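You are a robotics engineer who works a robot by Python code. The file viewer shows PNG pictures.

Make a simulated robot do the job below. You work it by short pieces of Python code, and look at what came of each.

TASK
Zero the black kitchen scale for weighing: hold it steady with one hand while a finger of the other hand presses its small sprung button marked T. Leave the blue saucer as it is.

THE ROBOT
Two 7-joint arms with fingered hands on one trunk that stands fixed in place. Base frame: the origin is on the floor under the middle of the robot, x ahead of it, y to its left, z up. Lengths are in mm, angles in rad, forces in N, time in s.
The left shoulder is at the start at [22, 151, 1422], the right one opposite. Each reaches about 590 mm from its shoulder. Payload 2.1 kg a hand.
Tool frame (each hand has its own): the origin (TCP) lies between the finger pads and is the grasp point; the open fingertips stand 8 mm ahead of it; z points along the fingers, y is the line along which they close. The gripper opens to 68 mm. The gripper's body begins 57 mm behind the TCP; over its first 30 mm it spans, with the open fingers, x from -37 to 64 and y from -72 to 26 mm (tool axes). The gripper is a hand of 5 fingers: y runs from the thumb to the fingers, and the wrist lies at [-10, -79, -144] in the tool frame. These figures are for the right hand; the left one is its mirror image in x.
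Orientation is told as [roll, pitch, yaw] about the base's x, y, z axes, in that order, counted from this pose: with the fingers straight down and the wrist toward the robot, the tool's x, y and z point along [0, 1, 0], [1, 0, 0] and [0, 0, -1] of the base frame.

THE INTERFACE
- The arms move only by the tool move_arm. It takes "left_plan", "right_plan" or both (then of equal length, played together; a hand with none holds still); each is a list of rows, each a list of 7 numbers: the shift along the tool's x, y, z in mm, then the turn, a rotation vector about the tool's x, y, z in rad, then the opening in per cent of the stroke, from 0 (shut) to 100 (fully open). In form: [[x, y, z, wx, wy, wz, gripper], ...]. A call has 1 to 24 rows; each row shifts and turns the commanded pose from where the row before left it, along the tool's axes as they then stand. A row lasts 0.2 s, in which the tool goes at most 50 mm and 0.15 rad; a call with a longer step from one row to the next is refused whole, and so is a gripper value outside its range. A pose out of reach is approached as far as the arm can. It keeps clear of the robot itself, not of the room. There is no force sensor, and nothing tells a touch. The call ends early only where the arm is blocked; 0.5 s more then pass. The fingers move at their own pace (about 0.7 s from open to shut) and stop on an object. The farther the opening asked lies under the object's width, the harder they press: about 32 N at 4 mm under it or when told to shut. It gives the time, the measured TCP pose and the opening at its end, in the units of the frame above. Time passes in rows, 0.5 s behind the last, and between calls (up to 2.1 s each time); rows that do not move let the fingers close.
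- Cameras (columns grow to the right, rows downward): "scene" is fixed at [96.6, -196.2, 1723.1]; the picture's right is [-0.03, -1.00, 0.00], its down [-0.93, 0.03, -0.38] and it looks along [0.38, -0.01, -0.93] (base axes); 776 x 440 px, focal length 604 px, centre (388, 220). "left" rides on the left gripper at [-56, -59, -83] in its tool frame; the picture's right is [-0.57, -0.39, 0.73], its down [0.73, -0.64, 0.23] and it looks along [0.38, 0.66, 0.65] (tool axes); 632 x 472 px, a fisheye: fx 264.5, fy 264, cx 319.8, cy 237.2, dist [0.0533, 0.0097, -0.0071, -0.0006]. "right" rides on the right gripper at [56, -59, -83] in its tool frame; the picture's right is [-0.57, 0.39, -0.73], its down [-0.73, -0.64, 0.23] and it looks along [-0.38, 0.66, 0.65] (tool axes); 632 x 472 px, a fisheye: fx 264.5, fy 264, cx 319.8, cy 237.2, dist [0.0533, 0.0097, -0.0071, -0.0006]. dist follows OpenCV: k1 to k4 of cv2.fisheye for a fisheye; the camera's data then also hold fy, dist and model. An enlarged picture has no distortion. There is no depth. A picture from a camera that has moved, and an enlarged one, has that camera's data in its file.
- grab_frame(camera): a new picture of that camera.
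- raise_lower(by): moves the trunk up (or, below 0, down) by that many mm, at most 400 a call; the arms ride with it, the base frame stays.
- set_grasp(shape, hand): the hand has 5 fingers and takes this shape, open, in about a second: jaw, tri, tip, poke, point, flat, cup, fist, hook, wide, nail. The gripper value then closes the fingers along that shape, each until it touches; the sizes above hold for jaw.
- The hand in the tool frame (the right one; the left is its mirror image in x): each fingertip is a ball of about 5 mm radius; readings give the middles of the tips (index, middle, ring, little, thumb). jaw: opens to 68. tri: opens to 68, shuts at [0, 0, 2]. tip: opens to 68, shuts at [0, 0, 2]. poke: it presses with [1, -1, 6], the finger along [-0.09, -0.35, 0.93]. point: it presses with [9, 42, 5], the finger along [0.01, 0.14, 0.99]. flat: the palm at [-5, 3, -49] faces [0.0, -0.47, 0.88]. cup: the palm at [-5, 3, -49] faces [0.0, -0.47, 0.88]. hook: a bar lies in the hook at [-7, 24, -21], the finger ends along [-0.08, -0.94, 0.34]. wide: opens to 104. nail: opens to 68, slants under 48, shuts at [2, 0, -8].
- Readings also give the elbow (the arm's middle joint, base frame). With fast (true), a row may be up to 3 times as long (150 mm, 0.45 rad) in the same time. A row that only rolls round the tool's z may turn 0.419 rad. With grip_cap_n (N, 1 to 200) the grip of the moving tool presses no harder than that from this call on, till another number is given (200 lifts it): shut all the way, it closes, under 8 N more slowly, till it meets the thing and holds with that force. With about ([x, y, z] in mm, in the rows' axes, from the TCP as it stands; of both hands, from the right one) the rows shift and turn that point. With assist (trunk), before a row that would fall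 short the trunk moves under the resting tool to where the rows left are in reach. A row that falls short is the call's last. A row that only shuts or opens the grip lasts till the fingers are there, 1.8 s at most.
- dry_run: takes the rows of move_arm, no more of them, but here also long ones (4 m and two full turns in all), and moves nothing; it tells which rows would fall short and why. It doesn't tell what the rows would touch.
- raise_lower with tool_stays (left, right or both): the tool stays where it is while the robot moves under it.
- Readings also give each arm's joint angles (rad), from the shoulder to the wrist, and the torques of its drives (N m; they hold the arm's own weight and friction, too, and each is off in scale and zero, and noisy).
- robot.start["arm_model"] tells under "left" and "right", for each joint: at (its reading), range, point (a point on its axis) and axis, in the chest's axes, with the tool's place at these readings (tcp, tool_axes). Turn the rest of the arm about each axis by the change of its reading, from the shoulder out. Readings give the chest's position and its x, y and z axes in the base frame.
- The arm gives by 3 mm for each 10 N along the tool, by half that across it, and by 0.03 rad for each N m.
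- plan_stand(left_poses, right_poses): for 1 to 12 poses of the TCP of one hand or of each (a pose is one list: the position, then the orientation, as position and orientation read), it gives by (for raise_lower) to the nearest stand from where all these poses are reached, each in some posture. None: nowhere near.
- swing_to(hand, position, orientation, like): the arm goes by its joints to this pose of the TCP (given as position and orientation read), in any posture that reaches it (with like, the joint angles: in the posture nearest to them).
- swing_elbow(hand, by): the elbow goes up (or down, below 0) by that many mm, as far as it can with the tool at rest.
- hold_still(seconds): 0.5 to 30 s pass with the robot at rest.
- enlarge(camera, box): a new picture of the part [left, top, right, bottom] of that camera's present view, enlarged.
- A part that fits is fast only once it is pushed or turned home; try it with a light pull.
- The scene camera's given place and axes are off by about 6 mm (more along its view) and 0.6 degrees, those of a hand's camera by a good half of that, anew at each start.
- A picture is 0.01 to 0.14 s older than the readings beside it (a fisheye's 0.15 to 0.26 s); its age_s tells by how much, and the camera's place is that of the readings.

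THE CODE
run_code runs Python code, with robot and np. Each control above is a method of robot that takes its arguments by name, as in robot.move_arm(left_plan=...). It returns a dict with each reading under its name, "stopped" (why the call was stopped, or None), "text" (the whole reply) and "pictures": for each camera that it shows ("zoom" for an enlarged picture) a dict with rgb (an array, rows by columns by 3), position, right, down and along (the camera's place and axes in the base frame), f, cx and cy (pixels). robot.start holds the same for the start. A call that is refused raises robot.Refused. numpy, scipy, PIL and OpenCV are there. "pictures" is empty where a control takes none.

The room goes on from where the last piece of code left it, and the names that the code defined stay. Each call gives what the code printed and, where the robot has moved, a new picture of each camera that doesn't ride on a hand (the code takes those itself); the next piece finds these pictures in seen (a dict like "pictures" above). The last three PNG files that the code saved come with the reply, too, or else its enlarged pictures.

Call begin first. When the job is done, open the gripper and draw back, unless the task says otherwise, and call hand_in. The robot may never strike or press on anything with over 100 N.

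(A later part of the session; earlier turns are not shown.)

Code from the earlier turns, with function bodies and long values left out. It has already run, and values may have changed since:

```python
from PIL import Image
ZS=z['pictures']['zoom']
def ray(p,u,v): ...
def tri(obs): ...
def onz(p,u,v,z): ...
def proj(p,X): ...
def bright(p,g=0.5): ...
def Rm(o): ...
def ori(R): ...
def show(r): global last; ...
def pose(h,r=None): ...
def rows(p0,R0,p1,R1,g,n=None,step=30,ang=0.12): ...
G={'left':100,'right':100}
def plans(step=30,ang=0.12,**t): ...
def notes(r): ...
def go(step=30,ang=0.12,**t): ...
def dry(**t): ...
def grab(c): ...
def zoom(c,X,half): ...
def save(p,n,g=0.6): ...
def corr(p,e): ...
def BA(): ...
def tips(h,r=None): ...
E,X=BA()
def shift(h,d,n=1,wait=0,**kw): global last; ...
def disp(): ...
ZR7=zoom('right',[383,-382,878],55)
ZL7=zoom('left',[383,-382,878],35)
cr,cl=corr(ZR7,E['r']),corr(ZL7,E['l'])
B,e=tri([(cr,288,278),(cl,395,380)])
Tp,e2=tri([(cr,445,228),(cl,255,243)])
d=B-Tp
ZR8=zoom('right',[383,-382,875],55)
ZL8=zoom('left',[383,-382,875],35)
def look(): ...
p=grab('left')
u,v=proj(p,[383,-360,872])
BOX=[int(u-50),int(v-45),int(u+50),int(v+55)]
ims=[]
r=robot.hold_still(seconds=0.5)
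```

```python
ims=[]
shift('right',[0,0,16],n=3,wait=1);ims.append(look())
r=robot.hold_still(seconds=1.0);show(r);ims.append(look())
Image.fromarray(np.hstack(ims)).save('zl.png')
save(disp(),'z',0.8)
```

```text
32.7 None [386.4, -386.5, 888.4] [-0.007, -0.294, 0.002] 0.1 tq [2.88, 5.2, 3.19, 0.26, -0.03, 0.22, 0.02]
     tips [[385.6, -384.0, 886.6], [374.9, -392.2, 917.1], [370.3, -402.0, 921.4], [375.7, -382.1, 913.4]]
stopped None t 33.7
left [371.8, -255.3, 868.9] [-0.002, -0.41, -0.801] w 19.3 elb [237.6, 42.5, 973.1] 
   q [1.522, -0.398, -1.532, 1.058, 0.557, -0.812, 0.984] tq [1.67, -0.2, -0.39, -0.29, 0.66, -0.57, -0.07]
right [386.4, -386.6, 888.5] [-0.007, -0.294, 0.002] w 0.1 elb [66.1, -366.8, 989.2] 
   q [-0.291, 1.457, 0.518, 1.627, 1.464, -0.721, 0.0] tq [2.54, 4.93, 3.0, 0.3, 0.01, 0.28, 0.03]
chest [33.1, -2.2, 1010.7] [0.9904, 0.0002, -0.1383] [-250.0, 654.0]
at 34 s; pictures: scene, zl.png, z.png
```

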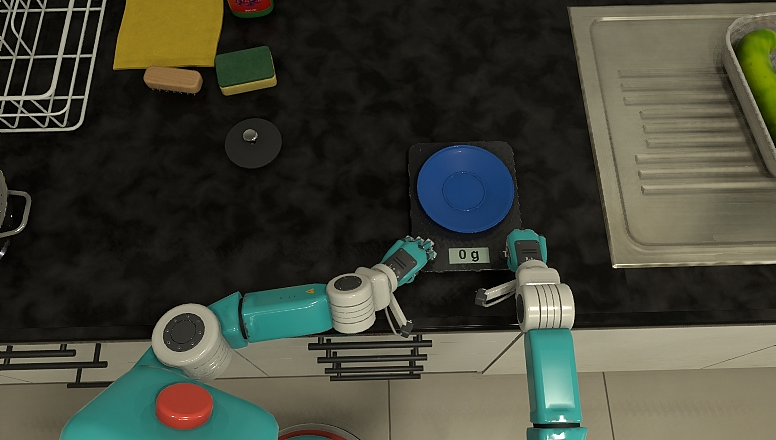

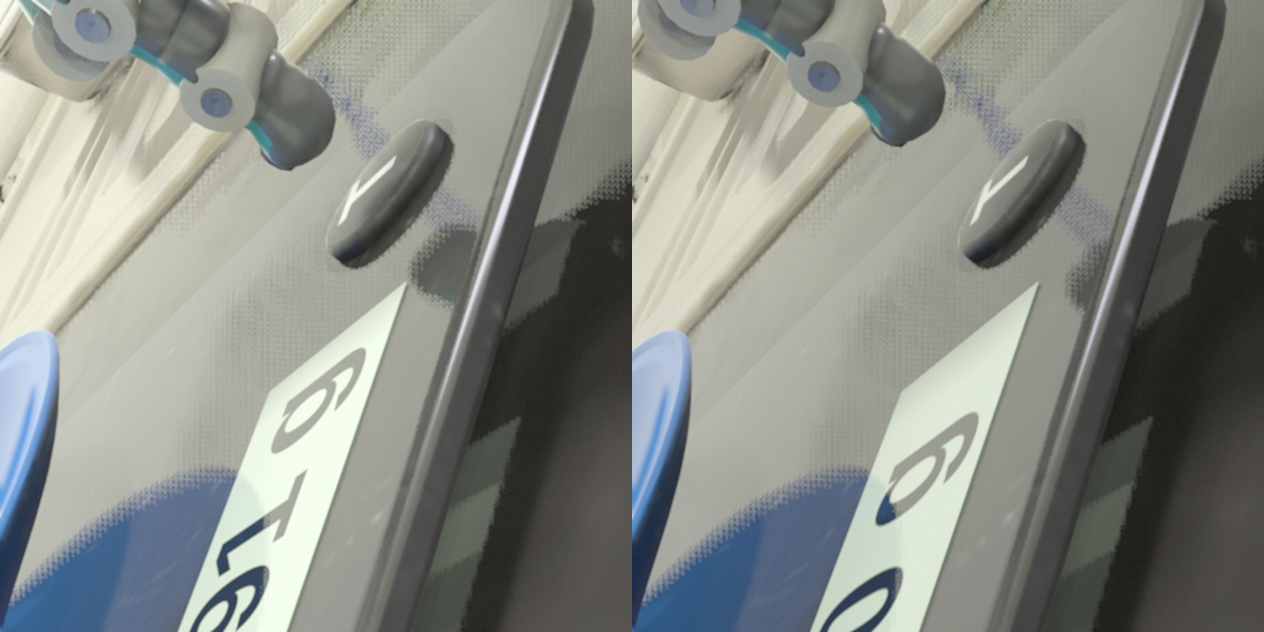

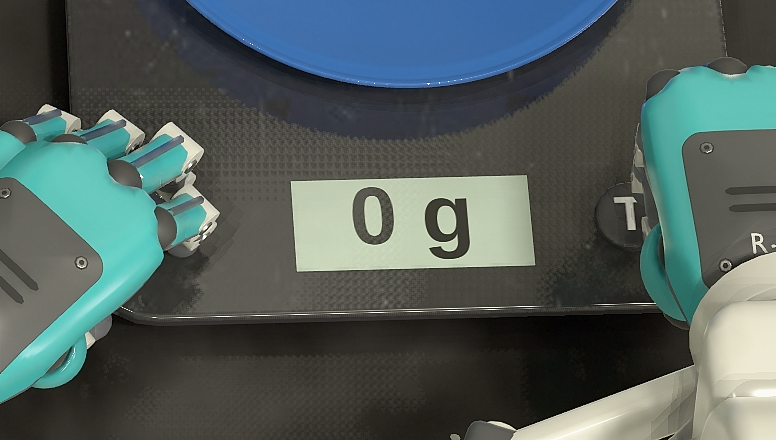

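```python
shift('right',[-10,-5,60],n=4)
G['left']=44
shift('left',[0,0,3],wait=3);print(last['left_fingertips'])
shift('left',[-4,4,4],n=2,wait=1)
ZR9=zoom('right',[372,-260,872],45);save(ZR9,'zr')
ZL9=zoom('left',[375,-275,873],110);save(ZL9,'zl')
```

```text
35.0 None [376.1, -392.5, 947.0] [-0.007, -0.297, 0.003] 0.1 tq [2.03, 5.15, 2.75, 0.2, 0.03, 0.32, 0.06]
     tips [[375.3, -390.0, 945.2], [364.5, -398.2, 975.7], [359.9, -408.0, 980.0], [365.3, -388.1, 972.0]]
36.2 None [374.1, -257.5, 866.6] [-0.001, -0.399, -0.802] 29.5 tq [5.3, -0.25, 2.25, 0.82, -0.12, 0.08, 0.01]
     tips [[384.7, -274.2, 871.5], [392.8, -267.6, 871.9], [399.9, -258.9, 874.7], [361.6, -245.3, 857.5]]
[[-4.0, 19.7, 3.0], [6.4, 20.7, 3.0], [17.6, 20.6, -0.1], [28.6, 20.9, -9.1], [-0.5, -19.6, 1.6]]
37.2 None [370.6, -252.6, 871.4] [-0.001, -0.399, -0.802] 29.5 tq [5.73, -0.46, 2.52, 0.75, -0.17, 0.12, 0.02]
     tips [[381.2, -269.3, 876.3], [388.5, -261.2, 876.9], [396.4, -254.0, 879.5], [358.0, -239.4, 861.1]]
at 37 s; pictures: scene, zr.png, zl.png
```

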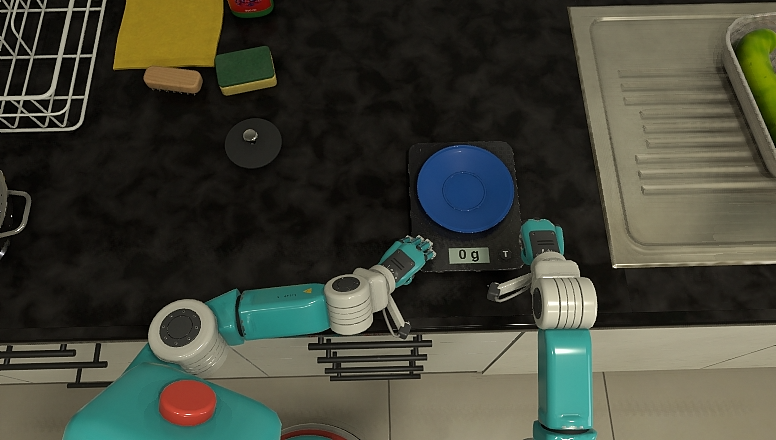

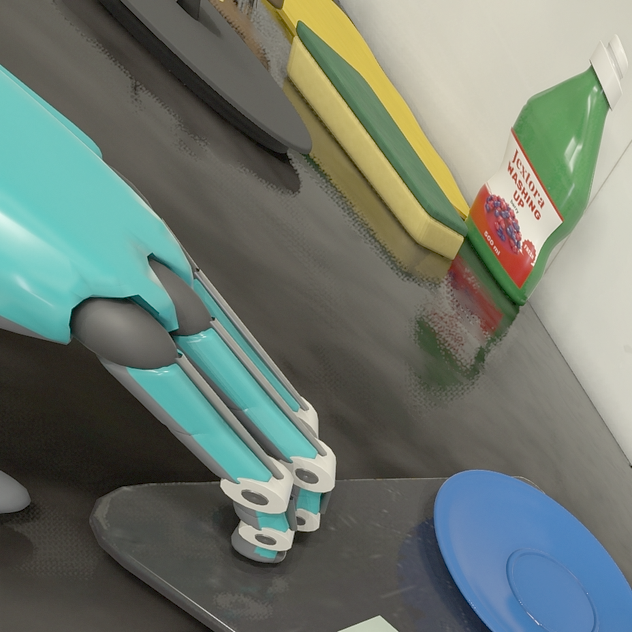

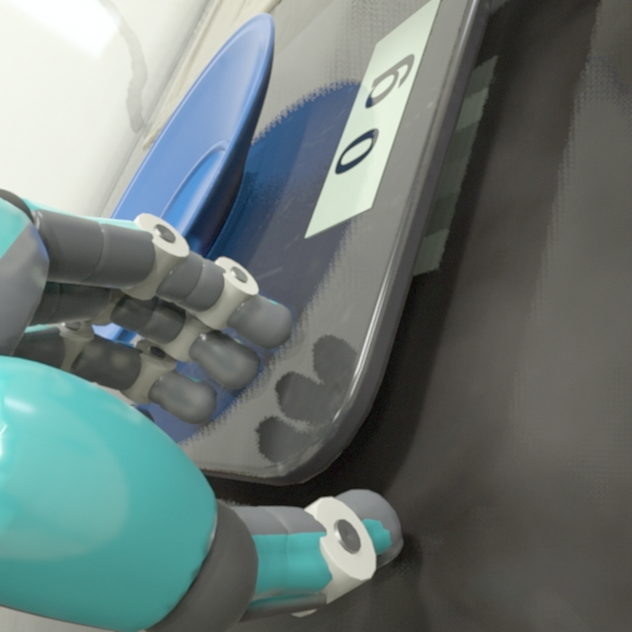

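```python
shift('left',[-10,12,55],n=4)
G['left']=100
go(left=([335,-170,985],[0,-0.55,-0.8]),right=([350,-420,1000],[0,-0.35,-0.1]))
r=robot.raise_lower(by=80);show(r);notes(r)
r=robot.set_grasp(shape='jaw',hand='right')
r=robot.hold_still(seconds=4);show(r)
ZF=robot.enlarge(camera='scene',box=[390,125,550,285])['pictures']['zoom']
Image.fromarray(np.vstack([ZS['rgb'],ZF['rgb']])).save('z.png')
```

```text
38.7 None [359.8, -240.5, 927.1] [-0.001, -0.398, -0.8] 29.5 tq [5.89, -0.1, 2.86, 0.06, -0.13, 0.2, -0.01]
     tips [[370.4, -257.1, 932.0], [377.7, -249.1, 932.5], [385.6, -241.8, 935.2], [347.2, -227.3, 916.8]]
stopped None t 40.6
left [334.3, -170.2, 983.8] [0.004, -0.552, -0.803] w 64.1 elb [265.7, 142.9, 1051.3] 
   q [1.841, 0.077, -1.47, 1.902, 0.62, -1.103, 1.297] tq [5.27, 0.1, 2.84, -0.4, -0.24, 0.11, -0.01]
right [350.7, -419.5, 999.8] [0.006, -0.354, -0.093] w 0.1 elb [59.4, -371.2, 993.0] 
   q [-0.098, 1.386, 0.873, 1.602, 1.414, -1.203, -0.035] tq [2.55, 5.05, 2.73, 0.79, -0.06, 0.22, 0.06]
chest [33.6, -2.9, 1019.6] [0.9909, 0.0004, -0.1345] [-254.0, 649.0]
  >> left joints allow a turn about the tool's z of: [0.698, -1.396]
  >> right joints allow a turn about the tool's z of: [2.793, -1.222]
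stopped None t 42.1
left [334.7, -169.9, 1063.7] [0.002, -0.548, -0.804] w 64.1 elb [248.7, 113.5, 1041.1] 
   q [1.333, -0.061, -1.068, 1.861, 0.445, -1.328, 0.794] tq [5.66, -1.28, 2.63, 0.97, -0.11, 0.13, 0.04]
right [350.4, -418.4, 1078.3] [0.008, -0.352, -0.093] w 0.1 elb [70.2, -363.4, 1061.4] 
   q [0.314, 1.309, 0.527, 1.573, 1.302, -1.302, -0.059] tq [2.95, 5.79, 2.35, 0.8, 0.07, 0.2, 0.07]
chest [23.8, -3.8, 1099.9] [0.9957, 0.0003, -0.0924] [-339.0, 565.0]
stopped None t 47.0
left [333.7, -170.5, 1064.7] [0.002, -0.55, -0.802] w 64.1 elb [247.3, 115.6, 1040.5] 
   q [1.335, -0.061, -1.068, 1.862, 0.447, -1.33, 0.796] tq [5.32, -0.76, 2.4, 0.8, -0.19, 0.21, 0.0]
right [350.6, -418.9, 1078.8] [0.005, -0.354, -0.094] w 65.3 elb [71.7, -364.7, 1062.5] 
   q [0.318, 1.314, 0.524, 1.567, 1.306, -1.299, -0.061] tq [2.55, 5.42, 2.28, 0.87, 0.01, 0.31, 0.03]
chest [23.7, -3.8, 1099.9] [0.9957, 0.0002, -0.0923] [-339.0, 565.0]
at 47 s; pictures: scene, z.png
```

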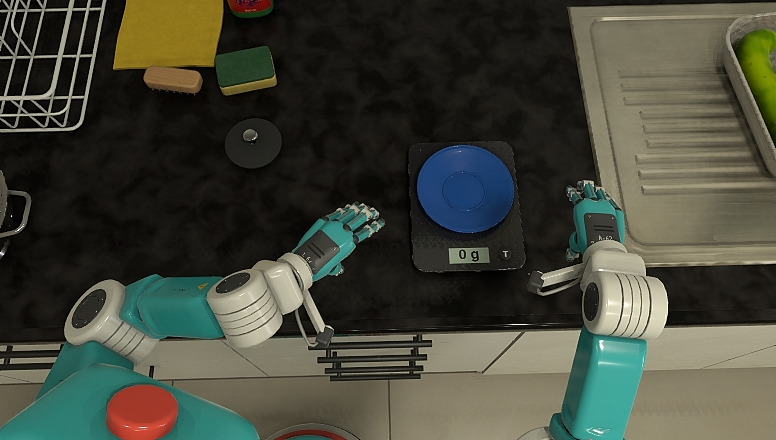

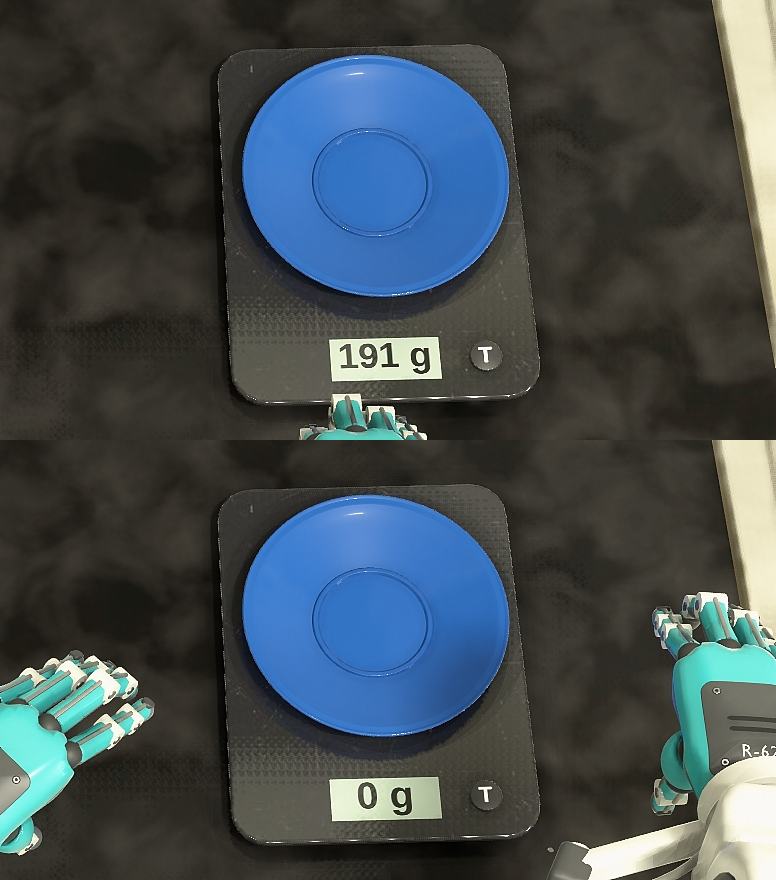

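Request:
hand_in()

```text
Handed in.
```

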